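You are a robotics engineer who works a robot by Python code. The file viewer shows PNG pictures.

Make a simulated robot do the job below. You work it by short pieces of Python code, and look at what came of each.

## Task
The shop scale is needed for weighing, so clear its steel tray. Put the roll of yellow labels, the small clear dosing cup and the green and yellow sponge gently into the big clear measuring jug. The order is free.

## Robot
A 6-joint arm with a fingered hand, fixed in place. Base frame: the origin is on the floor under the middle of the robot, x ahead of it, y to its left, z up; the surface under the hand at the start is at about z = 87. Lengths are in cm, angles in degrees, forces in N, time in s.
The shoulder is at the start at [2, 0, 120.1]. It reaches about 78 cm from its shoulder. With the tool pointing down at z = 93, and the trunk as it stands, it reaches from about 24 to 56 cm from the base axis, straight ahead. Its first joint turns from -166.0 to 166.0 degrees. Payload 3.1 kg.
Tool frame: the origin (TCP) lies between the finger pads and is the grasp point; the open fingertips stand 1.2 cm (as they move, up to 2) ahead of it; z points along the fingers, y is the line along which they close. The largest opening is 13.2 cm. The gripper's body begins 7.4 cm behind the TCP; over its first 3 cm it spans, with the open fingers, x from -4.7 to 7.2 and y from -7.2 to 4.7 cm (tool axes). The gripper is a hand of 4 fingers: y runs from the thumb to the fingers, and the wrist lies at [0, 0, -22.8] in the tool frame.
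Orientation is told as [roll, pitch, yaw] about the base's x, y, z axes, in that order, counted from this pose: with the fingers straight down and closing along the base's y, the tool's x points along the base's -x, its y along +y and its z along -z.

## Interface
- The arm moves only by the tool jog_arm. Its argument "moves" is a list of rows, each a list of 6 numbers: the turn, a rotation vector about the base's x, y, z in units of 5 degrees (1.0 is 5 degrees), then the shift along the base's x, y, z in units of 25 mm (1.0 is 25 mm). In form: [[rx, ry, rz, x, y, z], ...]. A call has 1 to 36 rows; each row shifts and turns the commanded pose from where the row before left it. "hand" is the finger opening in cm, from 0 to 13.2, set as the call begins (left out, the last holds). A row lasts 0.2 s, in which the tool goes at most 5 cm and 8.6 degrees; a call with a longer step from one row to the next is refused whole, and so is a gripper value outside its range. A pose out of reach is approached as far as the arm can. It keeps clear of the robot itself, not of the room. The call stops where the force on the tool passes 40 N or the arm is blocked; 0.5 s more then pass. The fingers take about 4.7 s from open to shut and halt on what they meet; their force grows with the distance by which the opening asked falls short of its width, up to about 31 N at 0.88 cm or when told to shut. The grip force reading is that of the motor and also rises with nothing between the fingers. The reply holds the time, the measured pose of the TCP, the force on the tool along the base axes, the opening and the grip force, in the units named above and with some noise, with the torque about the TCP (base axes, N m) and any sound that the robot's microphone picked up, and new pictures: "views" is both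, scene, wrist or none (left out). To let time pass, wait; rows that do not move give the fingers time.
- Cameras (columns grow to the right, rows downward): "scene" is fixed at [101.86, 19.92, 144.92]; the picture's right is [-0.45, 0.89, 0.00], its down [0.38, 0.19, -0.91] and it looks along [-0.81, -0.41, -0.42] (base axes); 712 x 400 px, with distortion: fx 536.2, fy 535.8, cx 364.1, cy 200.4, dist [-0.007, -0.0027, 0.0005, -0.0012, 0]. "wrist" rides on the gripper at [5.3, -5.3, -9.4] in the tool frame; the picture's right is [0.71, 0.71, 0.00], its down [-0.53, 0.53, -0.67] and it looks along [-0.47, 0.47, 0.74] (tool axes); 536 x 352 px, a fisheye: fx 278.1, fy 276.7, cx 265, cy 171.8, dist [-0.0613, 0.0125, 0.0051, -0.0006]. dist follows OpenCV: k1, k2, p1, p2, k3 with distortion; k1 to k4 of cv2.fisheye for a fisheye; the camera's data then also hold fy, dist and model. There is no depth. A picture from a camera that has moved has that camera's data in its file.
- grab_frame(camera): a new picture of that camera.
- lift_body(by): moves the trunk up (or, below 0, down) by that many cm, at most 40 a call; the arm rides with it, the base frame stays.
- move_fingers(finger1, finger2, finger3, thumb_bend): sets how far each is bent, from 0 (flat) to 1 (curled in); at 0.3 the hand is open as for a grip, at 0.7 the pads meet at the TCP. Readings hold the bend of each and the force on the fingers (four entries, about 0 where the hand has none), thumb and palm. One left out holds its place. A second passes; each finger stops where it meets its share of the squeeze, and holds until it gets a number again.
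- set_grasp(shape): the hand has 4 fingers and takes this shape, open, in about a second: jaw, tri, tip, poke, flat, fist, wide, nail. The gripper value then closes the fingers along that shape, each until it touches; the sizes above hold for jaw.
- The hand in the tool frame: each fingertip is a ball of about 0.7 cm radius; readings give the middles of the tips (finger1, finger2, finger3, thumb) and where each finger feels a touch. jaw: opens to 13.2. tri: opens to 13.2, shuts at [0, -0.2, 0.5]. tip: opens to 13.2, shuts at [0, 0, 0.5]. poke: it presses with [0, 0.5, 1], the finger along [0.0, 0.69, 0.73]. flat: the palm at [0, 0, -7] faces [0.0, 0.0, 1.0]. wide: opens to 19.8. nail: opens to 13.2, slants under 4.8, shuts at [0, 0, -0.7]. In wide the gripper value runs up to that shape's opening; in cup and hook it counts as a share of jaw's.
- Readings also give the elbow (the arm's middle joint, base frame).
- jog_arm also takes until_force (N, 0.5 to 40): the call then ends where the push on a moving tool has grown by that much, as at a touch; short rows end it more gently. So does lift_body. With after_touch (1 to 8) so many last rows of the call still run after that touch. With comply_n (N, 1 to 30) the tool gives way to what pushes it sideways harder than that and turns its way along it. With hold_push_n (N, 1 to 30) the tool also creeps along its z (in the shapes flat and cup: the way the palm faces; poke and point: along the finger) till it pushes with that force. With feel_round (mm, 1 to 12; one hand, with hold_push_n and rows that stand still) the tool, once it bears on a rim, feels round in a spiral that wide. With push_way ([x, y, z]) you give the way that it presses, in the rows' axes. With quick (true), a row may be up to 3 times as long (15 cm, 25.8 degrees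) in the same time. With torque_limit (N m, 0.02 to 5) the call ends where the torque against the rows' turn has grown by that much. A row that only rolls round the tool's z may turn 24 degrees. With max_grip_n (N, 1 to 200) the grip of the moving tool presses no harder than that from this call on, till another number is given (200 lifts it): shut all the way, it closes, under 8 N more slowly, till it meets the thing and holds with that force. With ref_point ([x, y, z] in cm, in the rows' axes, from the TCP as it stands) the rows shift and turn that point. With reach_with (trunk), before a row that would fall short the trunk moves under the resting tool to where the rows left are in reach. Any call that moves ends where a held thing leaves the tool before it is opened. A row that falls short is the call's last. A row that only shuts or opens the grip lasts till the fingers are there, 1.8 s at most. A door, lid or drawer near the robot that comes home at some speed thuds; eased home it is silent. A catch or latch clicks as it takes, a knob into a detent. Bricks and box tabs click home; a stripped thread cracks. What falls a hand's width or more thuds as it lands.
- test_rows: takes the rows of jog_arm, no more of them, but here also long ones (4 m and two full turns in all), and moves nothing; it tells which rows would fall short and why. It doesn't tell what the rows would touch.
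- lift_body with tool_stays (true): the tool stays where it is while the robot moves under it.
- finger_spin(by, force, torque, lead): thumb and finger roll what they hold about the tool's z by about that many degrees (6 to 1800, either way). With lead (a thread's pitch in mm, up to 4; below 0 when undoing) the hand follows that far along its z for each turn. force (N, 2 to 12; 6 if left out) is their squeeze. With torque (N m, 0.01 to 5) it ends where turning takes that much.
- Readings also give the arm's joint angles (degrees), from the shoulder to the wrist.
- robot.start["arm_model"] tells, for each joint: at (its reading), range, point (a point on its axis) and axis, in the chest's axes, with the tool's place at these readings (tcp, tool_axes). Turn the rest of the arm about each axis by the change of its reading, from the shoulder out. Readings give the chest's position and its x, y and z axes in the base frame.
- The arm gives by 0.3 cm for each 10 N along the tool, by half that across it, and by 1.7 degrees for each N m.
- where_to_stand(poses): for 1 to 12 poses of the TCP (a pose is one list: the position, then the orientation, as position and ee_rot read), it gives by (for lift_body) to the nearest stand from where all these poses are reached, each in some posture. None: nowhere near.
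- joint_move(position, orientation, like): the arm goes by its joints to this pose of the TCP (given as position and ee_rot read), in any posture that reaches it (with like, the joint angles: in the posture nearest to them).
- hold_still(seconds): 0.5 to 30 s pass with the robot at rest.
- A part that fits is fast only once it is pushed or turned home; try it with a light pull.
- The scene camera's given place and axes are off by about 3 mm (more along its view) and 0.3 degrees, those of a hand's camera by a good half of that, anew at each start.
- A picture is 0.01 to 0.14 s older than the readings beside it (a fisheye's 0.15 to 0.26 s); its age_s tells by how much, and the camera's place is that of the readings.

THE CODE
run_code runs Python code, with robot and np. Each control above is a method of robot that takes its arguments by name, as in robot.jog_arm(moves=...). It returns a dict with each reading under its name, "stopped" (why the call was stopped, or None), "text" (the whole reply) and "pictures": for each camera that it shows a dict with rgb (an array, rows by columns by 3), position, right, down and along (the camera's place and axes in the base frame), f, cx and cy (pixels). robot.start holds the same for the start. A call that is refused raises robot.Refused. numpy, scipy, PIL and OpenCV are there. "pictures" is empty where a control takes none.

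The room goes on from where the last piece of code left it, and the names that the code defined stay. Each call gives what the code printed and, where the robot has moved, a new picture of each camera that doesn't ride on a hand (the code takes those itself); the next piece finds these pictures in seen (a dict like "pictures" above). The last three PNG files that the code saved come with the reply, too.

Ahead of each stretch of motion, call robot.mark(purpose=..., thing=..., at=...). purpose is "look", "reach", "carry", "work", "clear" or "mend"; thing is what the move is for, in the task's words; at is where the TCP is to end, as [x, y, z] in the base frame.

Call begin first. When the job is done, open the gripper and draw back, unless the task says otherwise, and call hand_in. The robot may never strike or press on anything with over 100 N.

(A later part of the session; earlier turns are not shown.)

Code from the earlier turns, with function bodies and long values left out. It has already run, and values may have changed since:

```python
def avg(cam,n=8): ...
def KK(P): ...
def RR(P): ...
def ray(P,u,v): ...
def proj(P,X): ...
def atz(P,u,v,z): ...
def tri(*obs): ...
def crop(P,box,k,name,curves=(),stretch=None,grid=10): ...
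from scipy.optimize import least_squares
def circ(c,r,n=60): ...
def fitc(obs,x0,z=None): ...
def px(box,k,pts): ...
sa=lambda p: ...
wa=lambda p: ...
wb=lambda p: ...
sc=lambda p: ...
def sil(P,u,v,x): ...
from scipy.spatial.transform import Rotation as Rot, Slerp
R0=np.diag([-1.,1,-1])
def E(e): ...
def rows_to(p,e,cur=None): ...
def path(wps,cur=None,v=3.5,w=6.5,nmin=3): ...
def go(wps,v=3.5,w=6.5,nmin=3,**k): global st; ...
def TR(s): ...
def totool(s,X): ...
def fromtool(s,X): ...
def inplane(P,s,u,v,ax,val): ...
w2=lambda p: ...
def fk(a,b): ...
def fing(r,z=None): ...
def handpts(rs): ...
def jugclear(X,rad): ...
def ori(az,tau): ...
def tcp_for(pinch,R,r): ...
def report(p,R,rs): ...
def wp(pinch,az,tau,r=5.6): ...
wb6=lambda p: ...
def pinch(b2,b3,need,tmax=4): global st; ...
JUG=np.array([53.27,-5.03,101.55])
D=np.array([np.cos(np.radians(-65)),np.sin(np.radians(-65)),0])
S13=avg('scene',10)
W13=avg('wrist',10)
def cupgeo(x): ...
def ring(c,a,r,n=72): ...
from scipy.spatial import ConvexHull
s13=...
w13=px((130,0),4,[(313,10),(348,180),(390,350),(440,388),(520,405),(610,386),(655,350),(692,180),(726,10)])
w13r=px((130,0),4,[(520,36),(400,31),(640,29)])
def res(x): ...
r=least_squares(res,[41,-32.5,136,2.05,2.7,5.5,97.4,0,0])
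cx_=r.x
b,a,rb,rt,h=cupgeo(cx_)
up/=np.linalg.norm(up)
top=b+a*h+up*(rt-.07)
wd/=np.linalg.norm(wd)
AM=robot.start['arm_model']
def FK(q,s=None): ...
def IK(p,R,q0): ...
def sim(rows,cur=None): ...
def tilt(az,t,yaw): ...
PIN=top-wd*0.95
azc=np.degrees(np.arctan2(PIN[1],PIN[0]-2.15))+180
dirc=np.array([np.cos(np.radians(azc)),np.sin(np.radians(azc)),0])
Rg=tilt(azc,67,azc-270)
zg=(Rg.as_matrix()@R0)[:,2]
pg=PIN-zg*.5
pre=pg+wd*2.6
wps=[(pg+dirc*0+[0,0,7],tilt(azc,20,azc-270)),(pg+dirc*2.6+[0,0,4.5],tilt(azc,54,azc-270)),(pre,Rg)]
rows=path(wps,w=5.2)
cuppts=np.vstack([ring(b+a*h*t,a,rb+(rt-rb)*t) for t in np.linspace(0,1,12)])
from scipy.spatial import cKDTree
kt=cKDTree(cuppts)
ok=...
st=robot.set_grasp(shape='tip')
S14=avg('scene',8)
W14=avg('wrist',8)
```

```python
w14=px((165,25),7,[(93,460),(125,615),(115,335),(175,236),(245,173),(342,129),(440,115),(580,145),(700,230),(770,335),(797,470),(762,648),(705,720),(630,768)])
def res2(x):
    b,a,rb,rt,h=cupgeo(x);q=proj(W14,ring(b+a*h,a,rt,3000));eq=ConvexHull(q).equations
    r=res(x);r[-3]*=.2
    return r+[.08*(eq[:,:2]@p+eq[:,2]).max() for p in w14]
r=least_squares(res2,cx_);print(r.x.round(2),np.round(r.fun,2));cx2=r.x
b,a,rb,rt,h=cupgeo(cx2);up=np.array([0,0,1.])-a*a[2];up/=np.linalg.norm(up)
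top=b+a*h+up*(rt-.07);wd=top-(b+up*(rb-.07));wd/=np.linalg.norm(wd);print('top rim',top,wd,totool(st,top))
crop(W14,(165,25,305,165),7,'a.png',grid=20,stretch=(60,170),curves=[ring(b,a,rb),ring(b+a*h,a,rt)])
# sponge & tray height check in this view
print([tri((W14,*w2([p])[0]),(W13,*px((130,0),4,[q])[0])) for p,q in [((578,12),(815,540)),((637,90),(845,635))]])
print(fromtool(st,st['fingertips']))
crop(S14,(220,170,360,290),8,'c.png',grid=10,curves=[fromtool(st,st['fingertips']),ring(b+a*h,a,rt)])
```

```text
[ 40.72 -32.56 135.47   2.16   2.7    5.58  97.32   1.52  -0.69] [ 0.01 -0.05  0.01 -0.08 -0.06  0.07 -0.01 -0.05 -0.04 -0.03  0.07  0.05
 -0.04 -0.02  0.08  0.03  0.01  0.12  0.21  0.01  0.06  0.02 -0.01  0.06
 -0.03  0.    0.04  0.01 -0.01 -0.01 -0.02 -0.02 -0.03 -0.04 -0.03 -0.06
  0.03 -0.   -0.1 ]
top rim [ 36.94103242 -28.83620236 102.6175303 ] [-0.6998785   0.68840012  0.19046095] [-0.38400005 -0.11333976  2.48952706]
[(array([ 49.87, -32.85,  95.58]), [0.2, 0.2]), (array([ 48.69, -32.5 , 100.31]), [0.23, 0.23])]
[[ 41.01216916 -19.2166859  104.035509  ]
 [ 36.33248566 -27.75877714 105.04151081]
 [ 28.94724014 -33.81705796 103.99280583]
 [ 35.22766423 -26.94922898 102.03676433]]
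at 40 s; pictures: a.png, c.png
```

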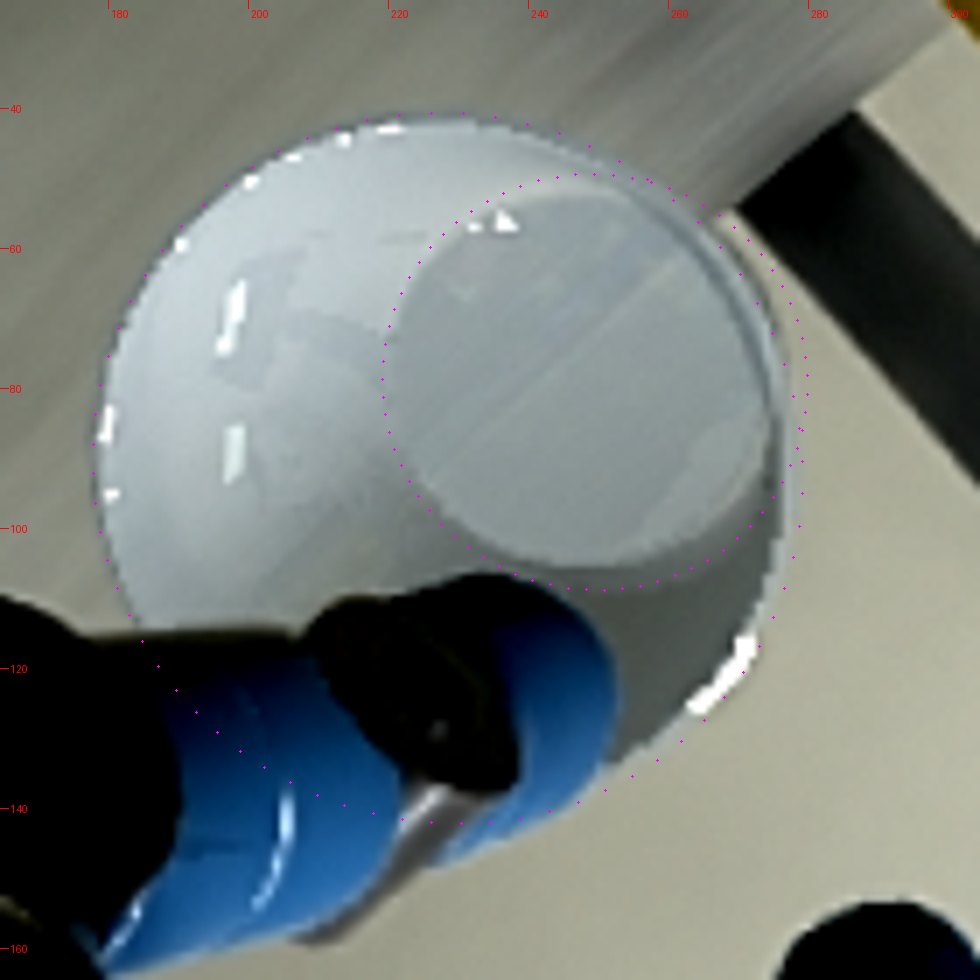

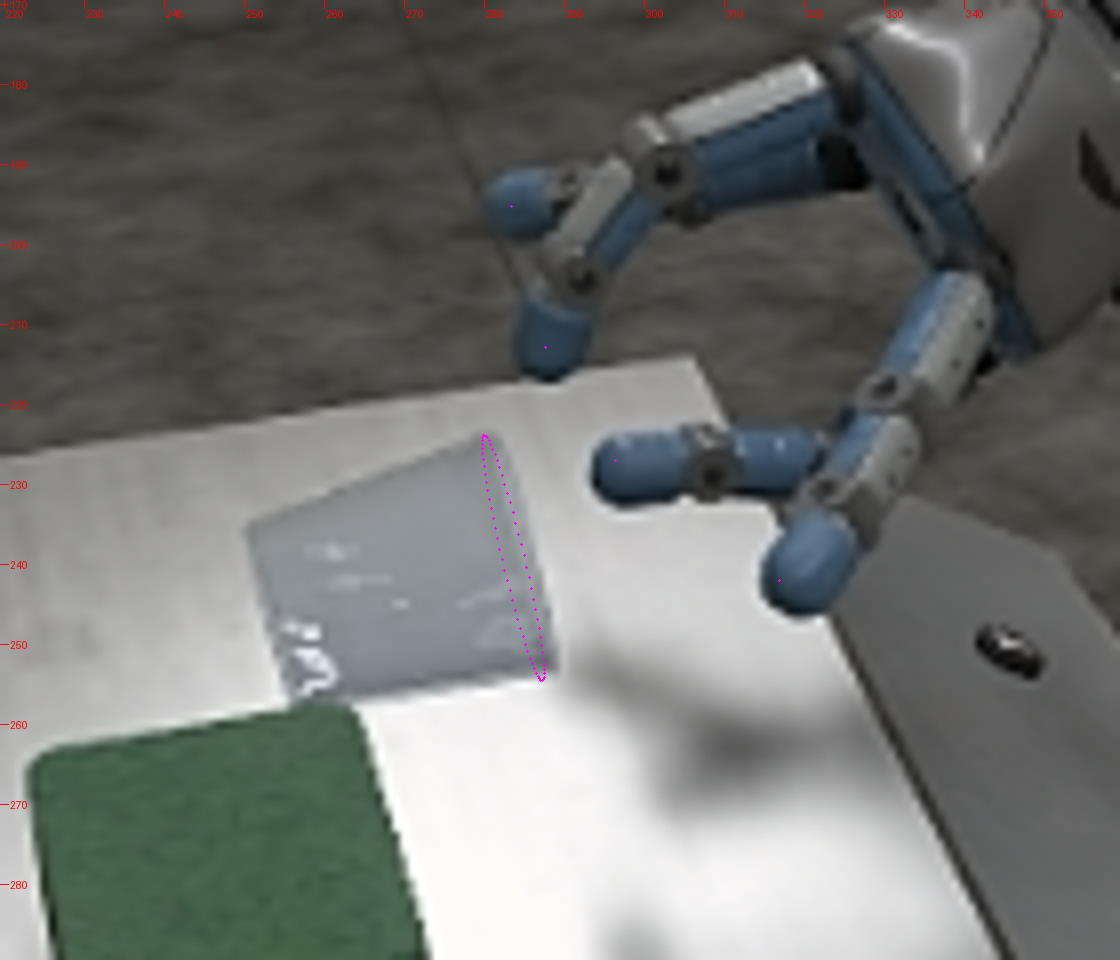

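```python
PIN=top-wd*1.1+[0,0,-.02]
Rg=tilt(136.5,73,136.5-270);zg=(Rg.as_matrix()@R0)[:,2];pg=PIN-zg*.47;print(pg)
cuppts=np.vstack([ring(b+a*h*t,a,rb+(rt-rb)*t) for t in np.linspace(0,1,12)]);kt=cKDTree(cuppts)
for i,(p_,R_,q,e) in enumerate(sim(path([(pg,Rg)],v=.9))):
    H,rad,lab=handpts([9.6,1.7,9.4,1.7]);X=H@(R_.as_matrix()@R0).T+p_
    c1=(kt.query(X)[0]-rad).min();c2=(X[:,2]-rad)[lab!='cam'].min()-97.4;print(q.round(0),round(c1,1),round(c2,1));assert c1>.3 and c2>.5
go([(pg,Rg)],v=.9)
W15=avg('wrist',4);S15=avg('scene',4)
crop(W15,(130,30,400,260),4,'a.png',grid=50,curves=[ring(b,a,rb),ring(b+a*h,a,rt)])
st=robot.jog_arm(moves=[[0]*6]*3,hand=0,max_grip_n=10);print(st['text'])
st16=st;W16=avg('wrist',4);S16=avg('scene',4)
crop(W16,(130,30,400,260),4,'b.png',grid=50,curves=[ring(b,a,rb),ring(b+a*h,a,rt)])
crop(S16,(220,170,360,290),8,'c.png',grid=10)
```

```text
[ 37.38486966 -29.28405241 102.52543796]
[ 38.  39.   0. 143.   2. -70.  -0.] 1.6 2.7
[ 38.  41.  -0. 142.   3. -72.   0.] 1.1 2.3
[ 37.  44.  -0. 139.   5. -74.   0.] 0.9 1.8
[ 37.  46.  -0. 137.   6. -76.   0.] 1.0 1.4
[ 36.  47.  -0. 136.   7. -76.   0.] 0.9 1.2
t: 41.6
position: [37.35, -29.43, 102.47]
ee_rot: [73.0, -0.2, -133.2]
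force: [-0.4, 0.4, 0.8]
wrist_torque: [-0.01, 0.03, -0.02]
finger_gap: 2.0
grasp_force: 0.1
shape: tip
bend: [0.06, 0.64, 0.08, 0.64]
finger forces: [0.0, 0.1, 0.1, 0.0, 0.0, 0.0]
fingertips: [[9.61, 0.03, -0.86], [0.05, 1.67, 0.48], [-9.33, -0.01, -0.76], [-0.03, -1.63, 0.39]]
joint angles: [36.8, 47.1, 0.0, 136.3, 6.3, -76.5, 0.3]
elbow: [19.89, -13.48, 136.18]
joints allow a turn about the tool's z of: [170.0, -170.0]
trunk travel left (down, up): [-32.5, 6.0]
chest position: [0.21, 0.01, 120.07]
chest axes: [[1.0, 0.0, -0.001], [0.0, 1.0, -0.0001], [0.001, 0.0001, 1.0]]
t: 43.3
position: [37.36, -29.46, 102.44]
ee_rot: [73.1, -0.2, -133.2]
force: [0.5, -0.8, 2.1]
mean force: [-0.06, 0.12, 0.53]
wrist_torque: [-0.04, -0.03, 0.0]
finger_gap: 0.12
grasp_force: 10.5
shape: tip
bend: [0.15, 0.7, 0.16, 0.71]
finger forces: [0.1, 9.5, 0.0, 0.0, 7.7, 0.1]
fingertips: [[8.68, 0.02, -0.22], [-0.04, 0.68, 0.55], [-8.59, -0.01, -0.07], [0.01, -0.53, 0.39]]
touch: [-, [-0.02, 0.24, 0.52], -, [-0.04, -0.16, 0.47]]
joint angles: [36.9, 47.3, 0.0, 136.2, 6.2, -76.6, 0.3]
elbow: [20.07, -13.68, 136.17]
joints allow a turn about the tool's z of: [170.0, -170.0]
trunk travel left (down, up): [-32.5, 6.0]
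chest position: [0.2, 0.02, 120.08]
chest axes: [[1.0, 0.0, -0.0009], [0.0, 1.0, -0.0001], [0.0009, 0.0001, 1.0]]
at 43 s; pictures: scene, a.png, b.png, c.png
```

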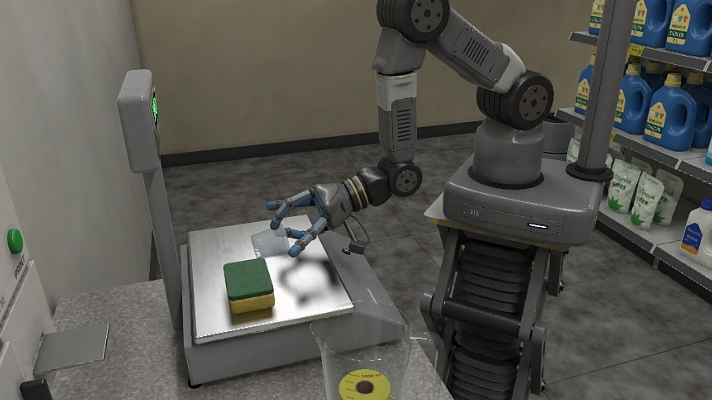

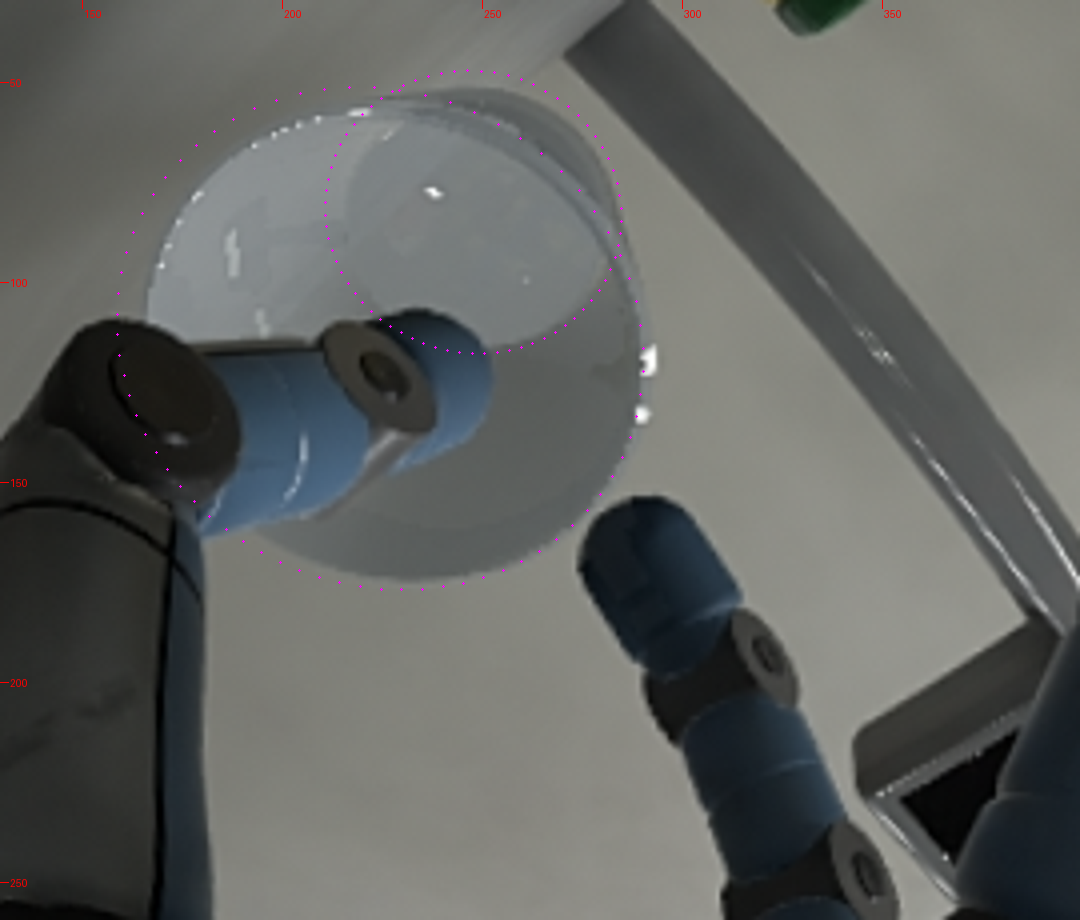

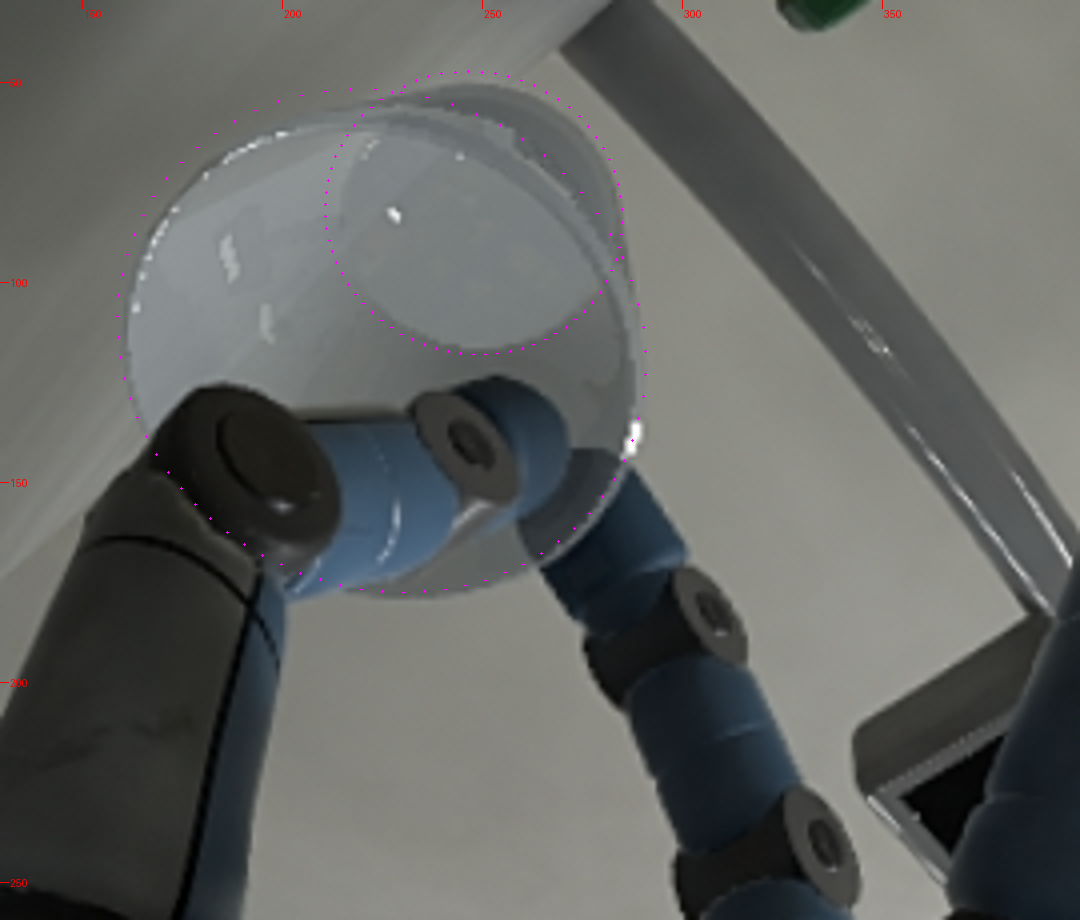

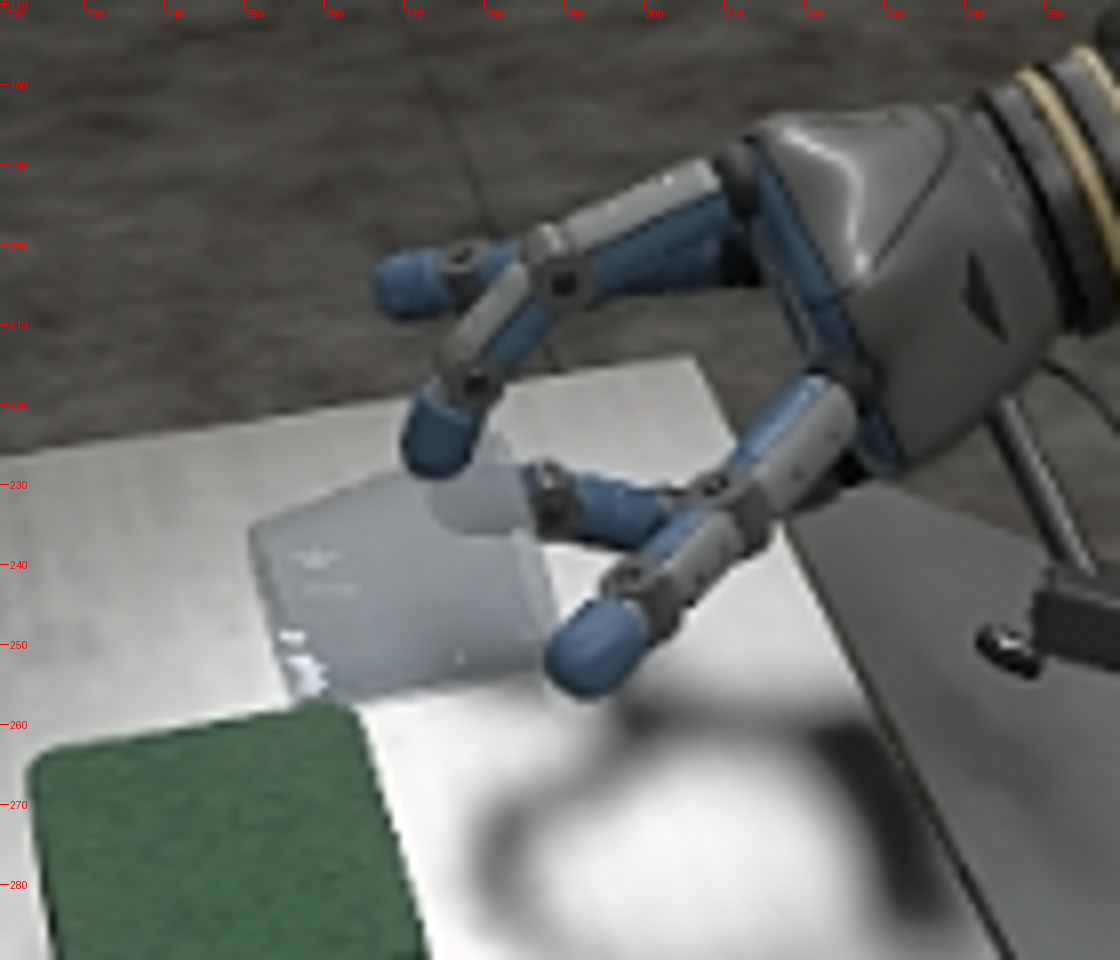

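```python
robot.mark(purpose='carry',thing='small clear dosing cup',at=[53.4,-5.4,97.6])
def inpl(p,t,dyaw=0):
    az=np.degrees(np.arctan2(p[1],p[0]-2.15))+180; return (np.array(p,float),tilt(az,t,az-270+dyaw))
go([inpl(np.array(st['position'])+[0,0,2.8],70)],v=.8)
st17=st;W17=avg('wrist',4);S17=avg('scene',4)
crop(W17,(130,30,400,260),4,'b.png',grid=50)
crop(S17,(220,170,360,290),8,'c.png',grid=10)
```

```text
t: 44.8
position: [37.39, -29.3, 105.21]
ee_rot: [69.8, -0.1, -130.5]
force: [-0.4, 0.2, -0.2]
wrist_torque: [-0.01, 0.02, -0.01]
finger_gap: 0.11
grasp_force: 10.2
shape: tip
bend: [0.28, 0.7, 0.24, 0.71]
finger forces: [0.0, 8.0, 0.1, 0.1, 8.2, 0.0]
fingertips: [[7.47, -0.07, 0.46], [-0.04, 0.68, 0.55], [-7.84, 0.02, 0.3], [0.01, -0.53, 0.39]]
touch: [-, [0.06, 0.18, 0.5], -, [0.0, -0.11, 0.4]]
joint angles: [39.5, 37.4, 0.0, 138.7, 0.9, -66.0, -0.1]
elbow: [17.14, -12.36, 139.99]
joints allow a turn about the tool's z of: [170.0, -170.0]
trunk travel left (down, up): [-32.5, 6.0]
chest position: [0.19, 0.02, 120.07]
chest axes: [[1.0, 0.0, -0.0009], [0.0, 1.0, -0.0001], [0.0009, 0.0001, 1.0]]
at 45 s; pictures: scene, b.png, c.png
```

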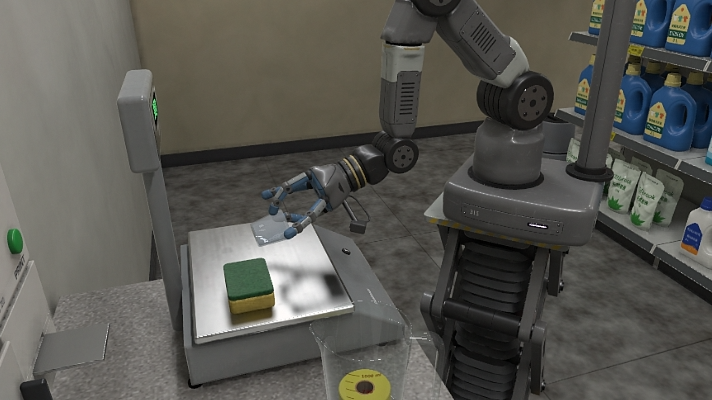

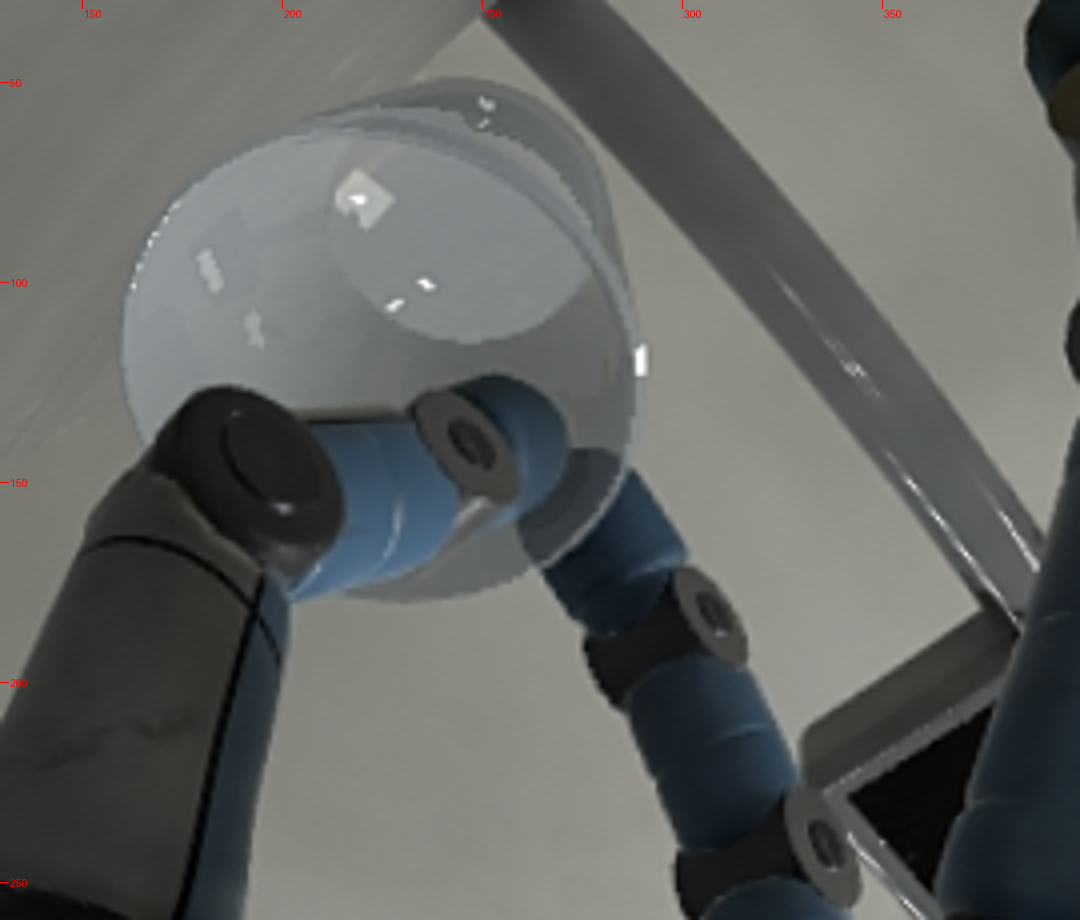

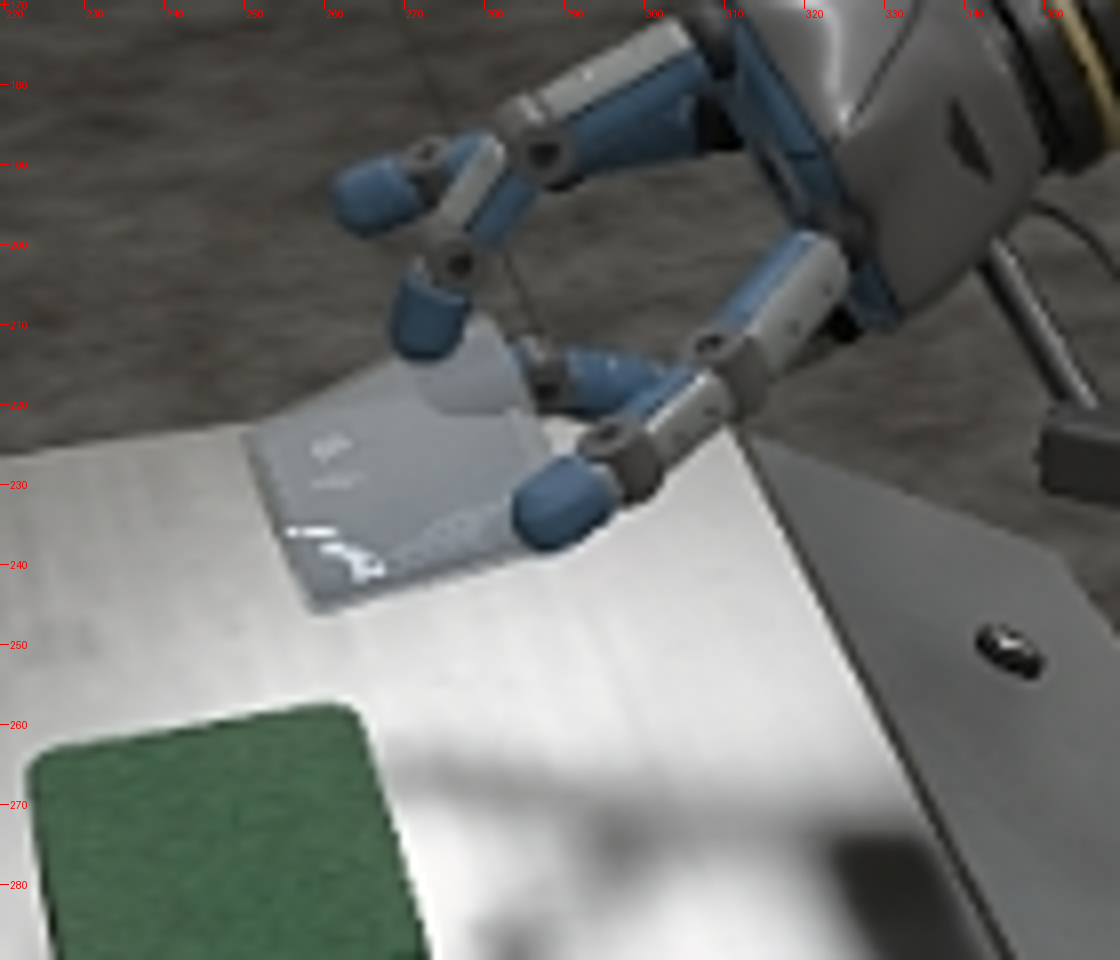

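```python
st=robot.move_fingers(finger1=0.0,finger3=0.0);print(st['text'])
st18=st;W18=avg('wrist',6);S18=avg('scene',6)
crop(W18,(130,30,400,260),4,'b.png',grid=50)
crop(S18,(220,170,360,290),8,'c.png',grid=10)
```

```text
t: 45.8
position: [37.39, -29.3, 105.19]
ee_rot: [69.9, 0.1, -130.3]
force: [0.1, -0.5, 0.0]
mean force: [-0.06, -0.01, -0.02]
wrist_torque: [0.02, -0.01, 0.0]
finger_gap: 7.69
grasp_force: 7.9
shape: fingers
bend: [0.11, 0.7, 0.13, 0.71]
finger forces: [0.1, 8.0, 0.0, 0.0, 8.2, 0.1]
fingertips: [[9.11, 0.07, -0.59], [-0.04, 0.68, 0.55], [-9.01, 0.06, -0.39], [0.01, -0.53, 0.39]]
touch: [-, [0.02, 0.19, 0.55], -, [0.03, -0.16, 0.48]]
joint angles: [39.5, 37.5, 0.0, 138.7, 0.9, -66.1, -0.1]
elbow: [16.9, -12.39, 139.73]
trunk travel left (down, up): [-32.5, 6.0]
chest position: [0.19, 0.01, 120.08]
chest axes: [[1.0, 0.0, -0.0009], [0.0, 1.0, -0.0001], [0.0009, 0.0001, 1.0]]
at 46 s; pictures: scene, b.png, c.png
```

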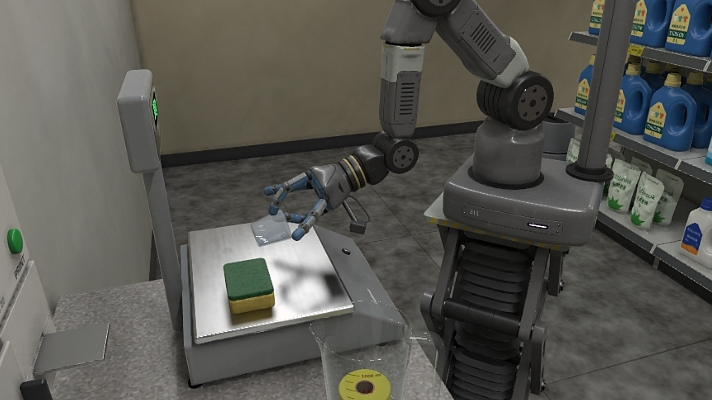

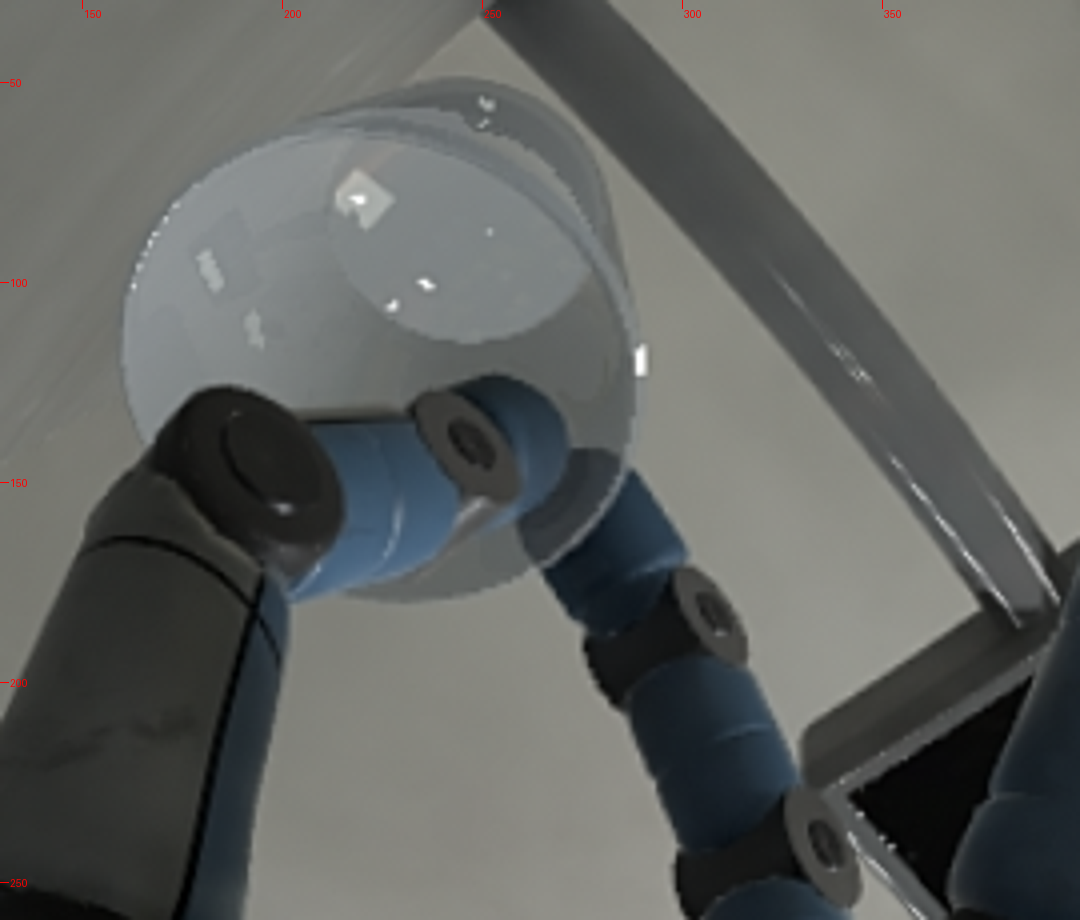

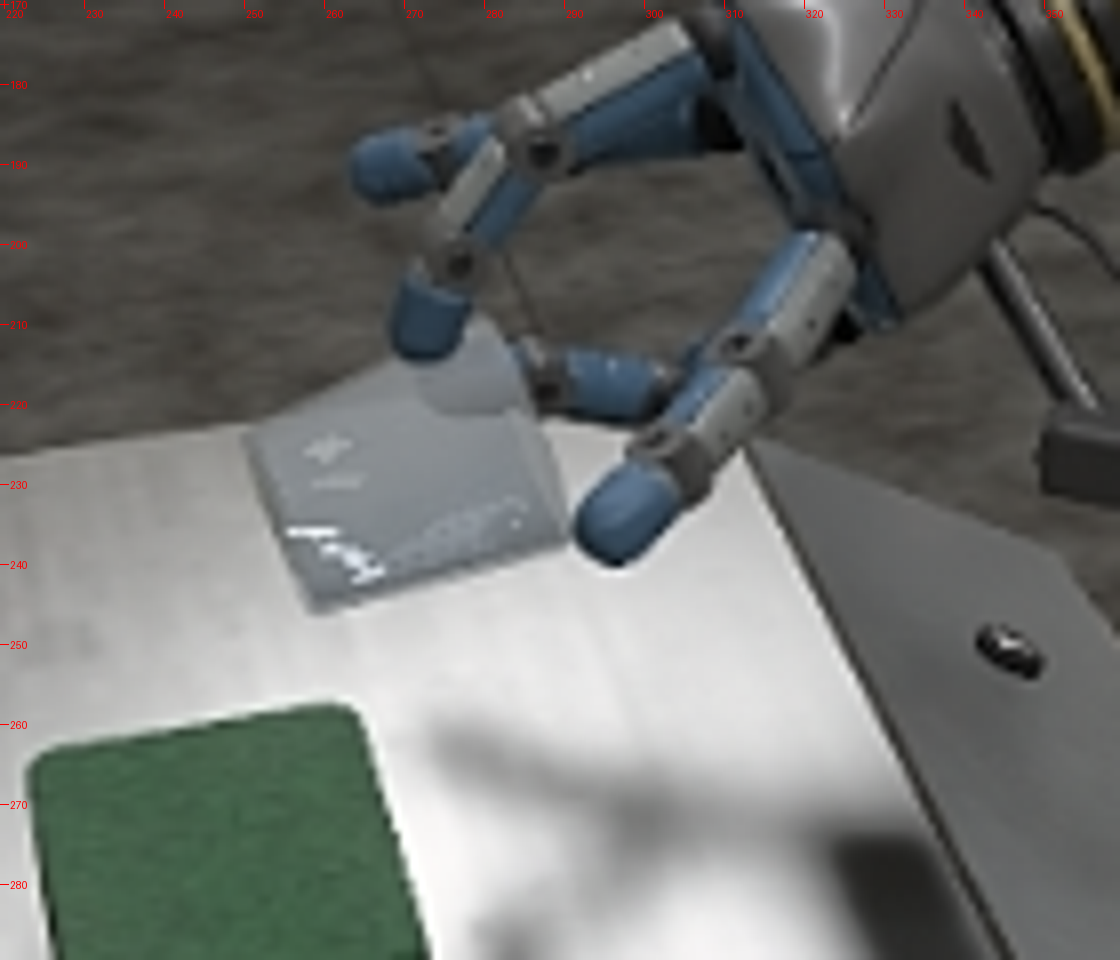

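```python
rimp=px((130,30),4,[(121,350),(143,445),(135,275),(172,202),(240,146),(340,122),(440,136),(530,180),(600,250),(645,360),(630,455),(590,528),(540,568),(470,596),(400,604),(350,596)])
basp=px((130,30),4,[(470,344),(540,324),(587,282),(390,315),(345,270),(410,106),(500,122),(560,168)])
def cupT(x):
    c=np.array(x[:3]);a=np.array([np.tan(np.radians(x[3])),np.tan(np.radians(x[4])),1]);a/=np.linalg.norm(a);return c,a
def res3(x):
    c,a=cupT(x);out=[]
    for pts,cc,rr in [(rimp,c,2.68),(basp,c+a*5.35,x[5])]:
        eq=ConvexHull(proj(W18,fromtool(st18,ring(cc,a,rr,400)))).equations;out+=[(eq[:,:2]@p+eq[:,2]).max() for p in pts]
    return out
r=least_squares(res3,[0,-2.6,-.5,0,5,1.95]);print(r.x.round(2),np.round(r.fun,1));cT,aT=cupT(r.x)
crop(S18,(220,170,360,290),8,'c.png',grid=10,curves=[fromtool(st18,ring(cT,aT,2.68)),fromtool(st18,ring(cT+aT*5.55,aT,2.1))])
# pose at the jug
R_=E([0,0,-155]);aw=R_.as_matrix()@R0@aT
fix=Rot.align_vectors([[0,0,-1]],[aw])[0];Rc=fix*R_;print(Rc.as_euler('xyz',degrees=True))
base_t=np.r_[JUG[:2],91.8]-2.2*D
pc=base_t-Rc.as_matrix()@R0@(cT+aT*5.55);print(pc)
def fing(r,z=None):
    if z is None: z=np.interp(r,[0,5.4,7.3,8.3,9.6,10.5],[.5,.6,.5,-.06,-.9,-1.8])
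    x=least_squares(lambda x:fk(*x)[-1]-[r,z],[30,25],bounds=([-60,0],[90,90])).x; return fk(*x)
for dz in (0,.5,1): print(dz,report(pc+[0,0,dz],Rc,[10.1,.7,10.1,.7]))
wps=[inpl([38.3,-28.8,108],58),inpl([42,-25,109.5],35),inpl([47,-17,109.5],16),(pc+[0,0,11.5],Rc)]
rows=path(wps,v=2.6,w=5);print(len(rows),robot.test_rows(moves=rows)['text'])
cupP=np.vstack([ring(cT,aT,2.7),ring(cT+aT*5.55,aT,2.1)])
for p_,R_,q,e in sim(rows):print(p_.round(1),q.round(0),round(e,2),(cupP@(R_.as_matrix()@R0).T+p_)[:,2].min().round(1))
```

```text
[-0.2  -2.39 -0.26 -1.15  9.38  1.82] [ 0.3  0.6 -0.5  0.4  0.8 -0.1 -0.8 -0.5  0.1  1.2 -0.1  0.4 -0.  -0.4
 -0.3 -0.9 -0.3  0.3  2.5 -1.3  0.3  2.3 -1.9 -2.1]
[  -9.38216835    1.13520438 -155.09315597]
[53.51125809 -5.04771317 96.70443982]
0 {'f1.0': -0.24, 'f1.1': 0.04, 'f2.0': 0.37, 'f2.1': 0.62, 'f3.0': -0.56, 'f3.1': -0.18}
0.5 {'f1.0': 0.13, 'f1.1': 0.17, 'f2.0': 0.44, 'f2.1': 0.66, 'f3.0': -0.2, 'f3.1': -0.15}
1 {'f1.0': 0.47, 'f1.1': 0.47, 'f2.0': 0.54, 'f2.1': 0.7, 'f3.0': 0.11, 'f3.1': 0.11}
30 every row is in reach
fingertips at the last pose, as now bent (base frame): [[61.8, -1.6, 109.0], [53.8, -5.7, 107.6], [45.4, -9.1, 108.4], [53.3, -4.8, 107.9]]
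[ 37.5 -29.3 105.6] [ 39.  35.  -0. 139.   1. -63.   0.] 0.0 100.3
[ 37.6 -29.3 106.1] [ 39.  33.  -0. 139.   1. -59.   0.] 0.0 100.6
[ 37.7 -29.2 106.6] [ 39.  31.  -0. 138.   1. -54.   0.] 0.0 101.0
[ 37.8 -29.1 107.1] [ 39.  28.  -0. 138.   0. -49.  -0.] 0.0 101.4
[ 38.  -29.  107.6] [ 39.  26.  -0. 137.   0. -43.  -0.] 0.0 101.8
[ 38.3 -28.8 108. ] [ 39.  23.  -0. 135.   0. -37.   0.] 0.0 102.0
[ 38.7 -28.5 108.3] [ 38.  21.  -0. 133.  -0. -29.   0.] 0.0 102.2
[ 39.1 -28.1 108.7] [ 37.  20.  -0. 131.  -0. -22.   0.] 0.0 102.4
[ 39.8 -27.5 109. ] [ 36.  19.  -0. 127.  -1. -13.   1.] 0.0 102.6
[ 40.5 -26.7 109.3] [ 35.  18.  -0. 123.  -2.  -4.   2.] 0.0 102.8
[ 41.4 -25.7 109.5] [ 33.  19.  -0. 118.   1.   5.  -1.] 0.0 102.9
[ 42.4 -24.4 109.5] [ 31.  20.  -0. 113.  -0.  14.   0.] 0.0 102.9
[ 43.7 -22.5 109.5] [ 28.  23.  -0. 106.  -1.  24.  -0.] 0.0 102.9
[ 45.2 -20.1 109.5] [25. 26. -0. 99. -1. 34. -1.] 0.0 103.0
[ 46.5 -17.9 109.5] [22. 29.  0. 92. -1. 42. -1.] 0.0 103.1
[ 47.5 -16.1 109.5] [20. 31.  0. 89.  1. 45.  1.] 0.0 103.2
[ 48.5 -14.5 109.5] [18. 33.  0. 85.  2. 48.  4.] 0.0 103.2
[ 49.3 -12.9 109.4] [16. 35.  0. 82.  2. 51.  8.] 0.0 103.2
[ 50.1 -11.6 109.3] [15. 37.  0. 78.  3. 55. 13.] 0.0 103.2
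[ 50.8 -10.3 109.2] [13. 40.  0. 74.  3. 58. 18.] 0.0 103.2
[ 51.4  -9.3 109. ] [12. 42.  0. 69.  4. 62. 23.] 0.0 103.2
[ 51.9  -8.4 108.9] [11. 45.  0. 65.  4. 65. 28.] 0.0 103.2
[ 52.3  -7.6 108.8] [11. 47.  0. 60.  5. 69. 32.] 0.0 103.2
[ 52.6  -7.  108.7] [10. 49.  0. 56.  5. 72. 37.] 0.0 103.2
[ 52.9  -6.5 108.6] [10. 52.  0. 52.  6. 75. 41.] 0.0 103.2
[ 53.1  -6.1 108.5] [10. 54.  0. 48.  6. 78. 44.] 0.0 103.2
[ 53.2  -5.7 108.4] [ 9. 56.  0. 44.  7. 81. 47.] 0.0 103.2
[ 53.3  -5.5 108.3] [ 9. 58.  0. 40.  7. 84. 50.] 0.0 103.2
[ 53.4  -5.3 108.3] [ 9. 61. -0. 36.  8. 87. 53.] 0.0 103.3
[ 53.5  -5.  108.2] [ 9. 63. -0. 31.  8. 90. 55.] 0.0 103.3
at 46 s; pictures: scene, c.png
```

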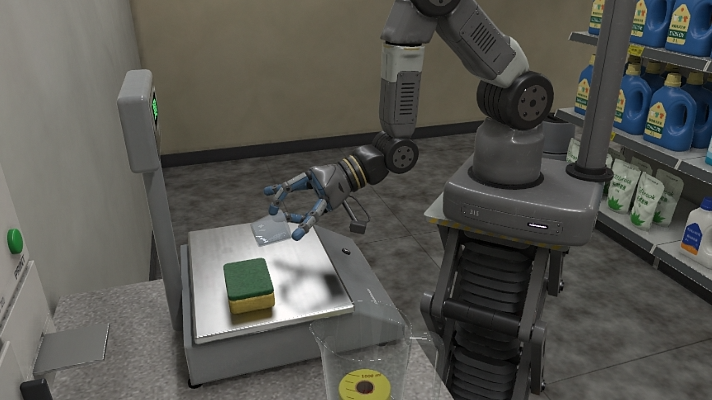

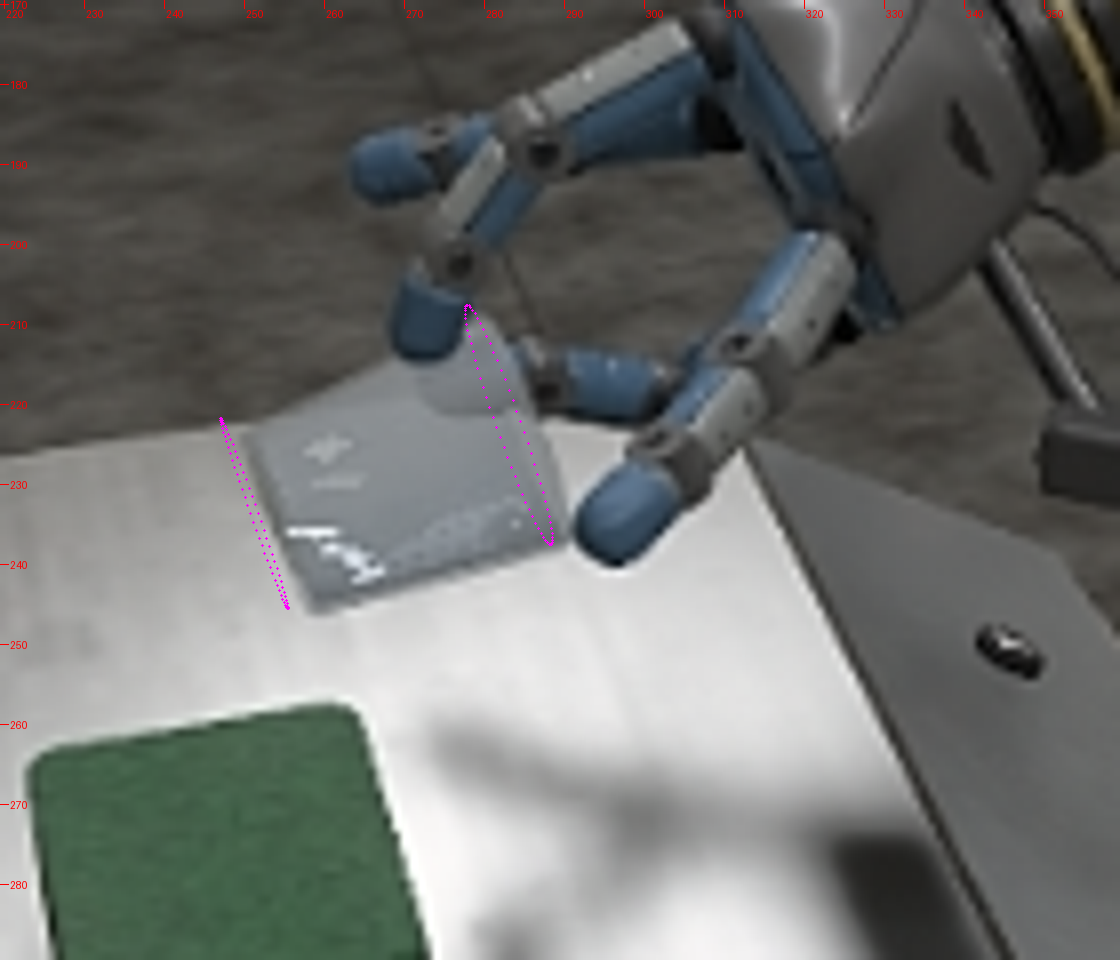

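```python
Rc=E([-8.5,0,-155]);pc=base_t-Rc.as_matrix()@R0@(cT+aT*5.45);print(pc)
wps=[inpl([38.3,-29,108],58),inpl([39.6,-28.6,109],48),inpl([41.5,-27,109.5],36),inpl([47,-18,109.5],16),(pc+[0,0,11.5],Rc)]
go(wps,v=2.6,w=5)
st19=st;S19=avg('scene',8);W19=avg('wrist',8)
crop(W19,(0,0,536,352),2,'a.png',curves=[circ(JUG,5.9),circ([53.3,-5,91.75],3.5),fromtool(st,ring(cT,aT,2.68))],grid=50)
crop(S19,(270,180,490,400),5,'c.png',grid=20,stretch=(0,200),curves=[fromtool(st,ring(cT,aT,2.68)),fromtool(st,ring(cT+aT*5.45,aT,2.1))])
```

```text
[53.56941203 -4.93838195 96.63435284]
t: 52.9
position: [53.6, -5.18, 108.02]
ee_rot: [-8.7, 0.1, -154.8]
force: [0.4, -0.2, 0.0]
wrist_torque: [-0.01, 0.0, 0.02]
finger_gap: 7.94
grasp_force: 8.3
shape: fingers
bend: [0.09, 0.7, 0.1, 0.71]
finger forces: [0.1, 8.1, 0.0, 0.0, 8.2, 0.0]
fingertips: [[9.4, 0.07, -0.8], [-0.04, 0.68, 0.55], [-9.2, -0.02, -0.54], [0.01, -0.53, 0.39]]
touch: [-, [-0.03, 0.19, 0.44], -, [0.0, -0.13, 0.41]]
joint angles: [9.0, 64.9, 0.0, 27.9, 7.2, 91.8, 55.7]
elbow: [27.88, -4.35, 128.68]
joints allow a turn about the tool's z of: [110.0, -220.0]
trunk travel left (down, up): [-32.5, 6.0]
chest position: [0.24, 0.05, 120.13]
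chest axes: [[1.0, 0.0, -0.0016], [0.0, 1.0, -0.0005], [0.0016, 0.0005, 1.0]]
at 53 s; pictures: scene, a.png, c.png
```

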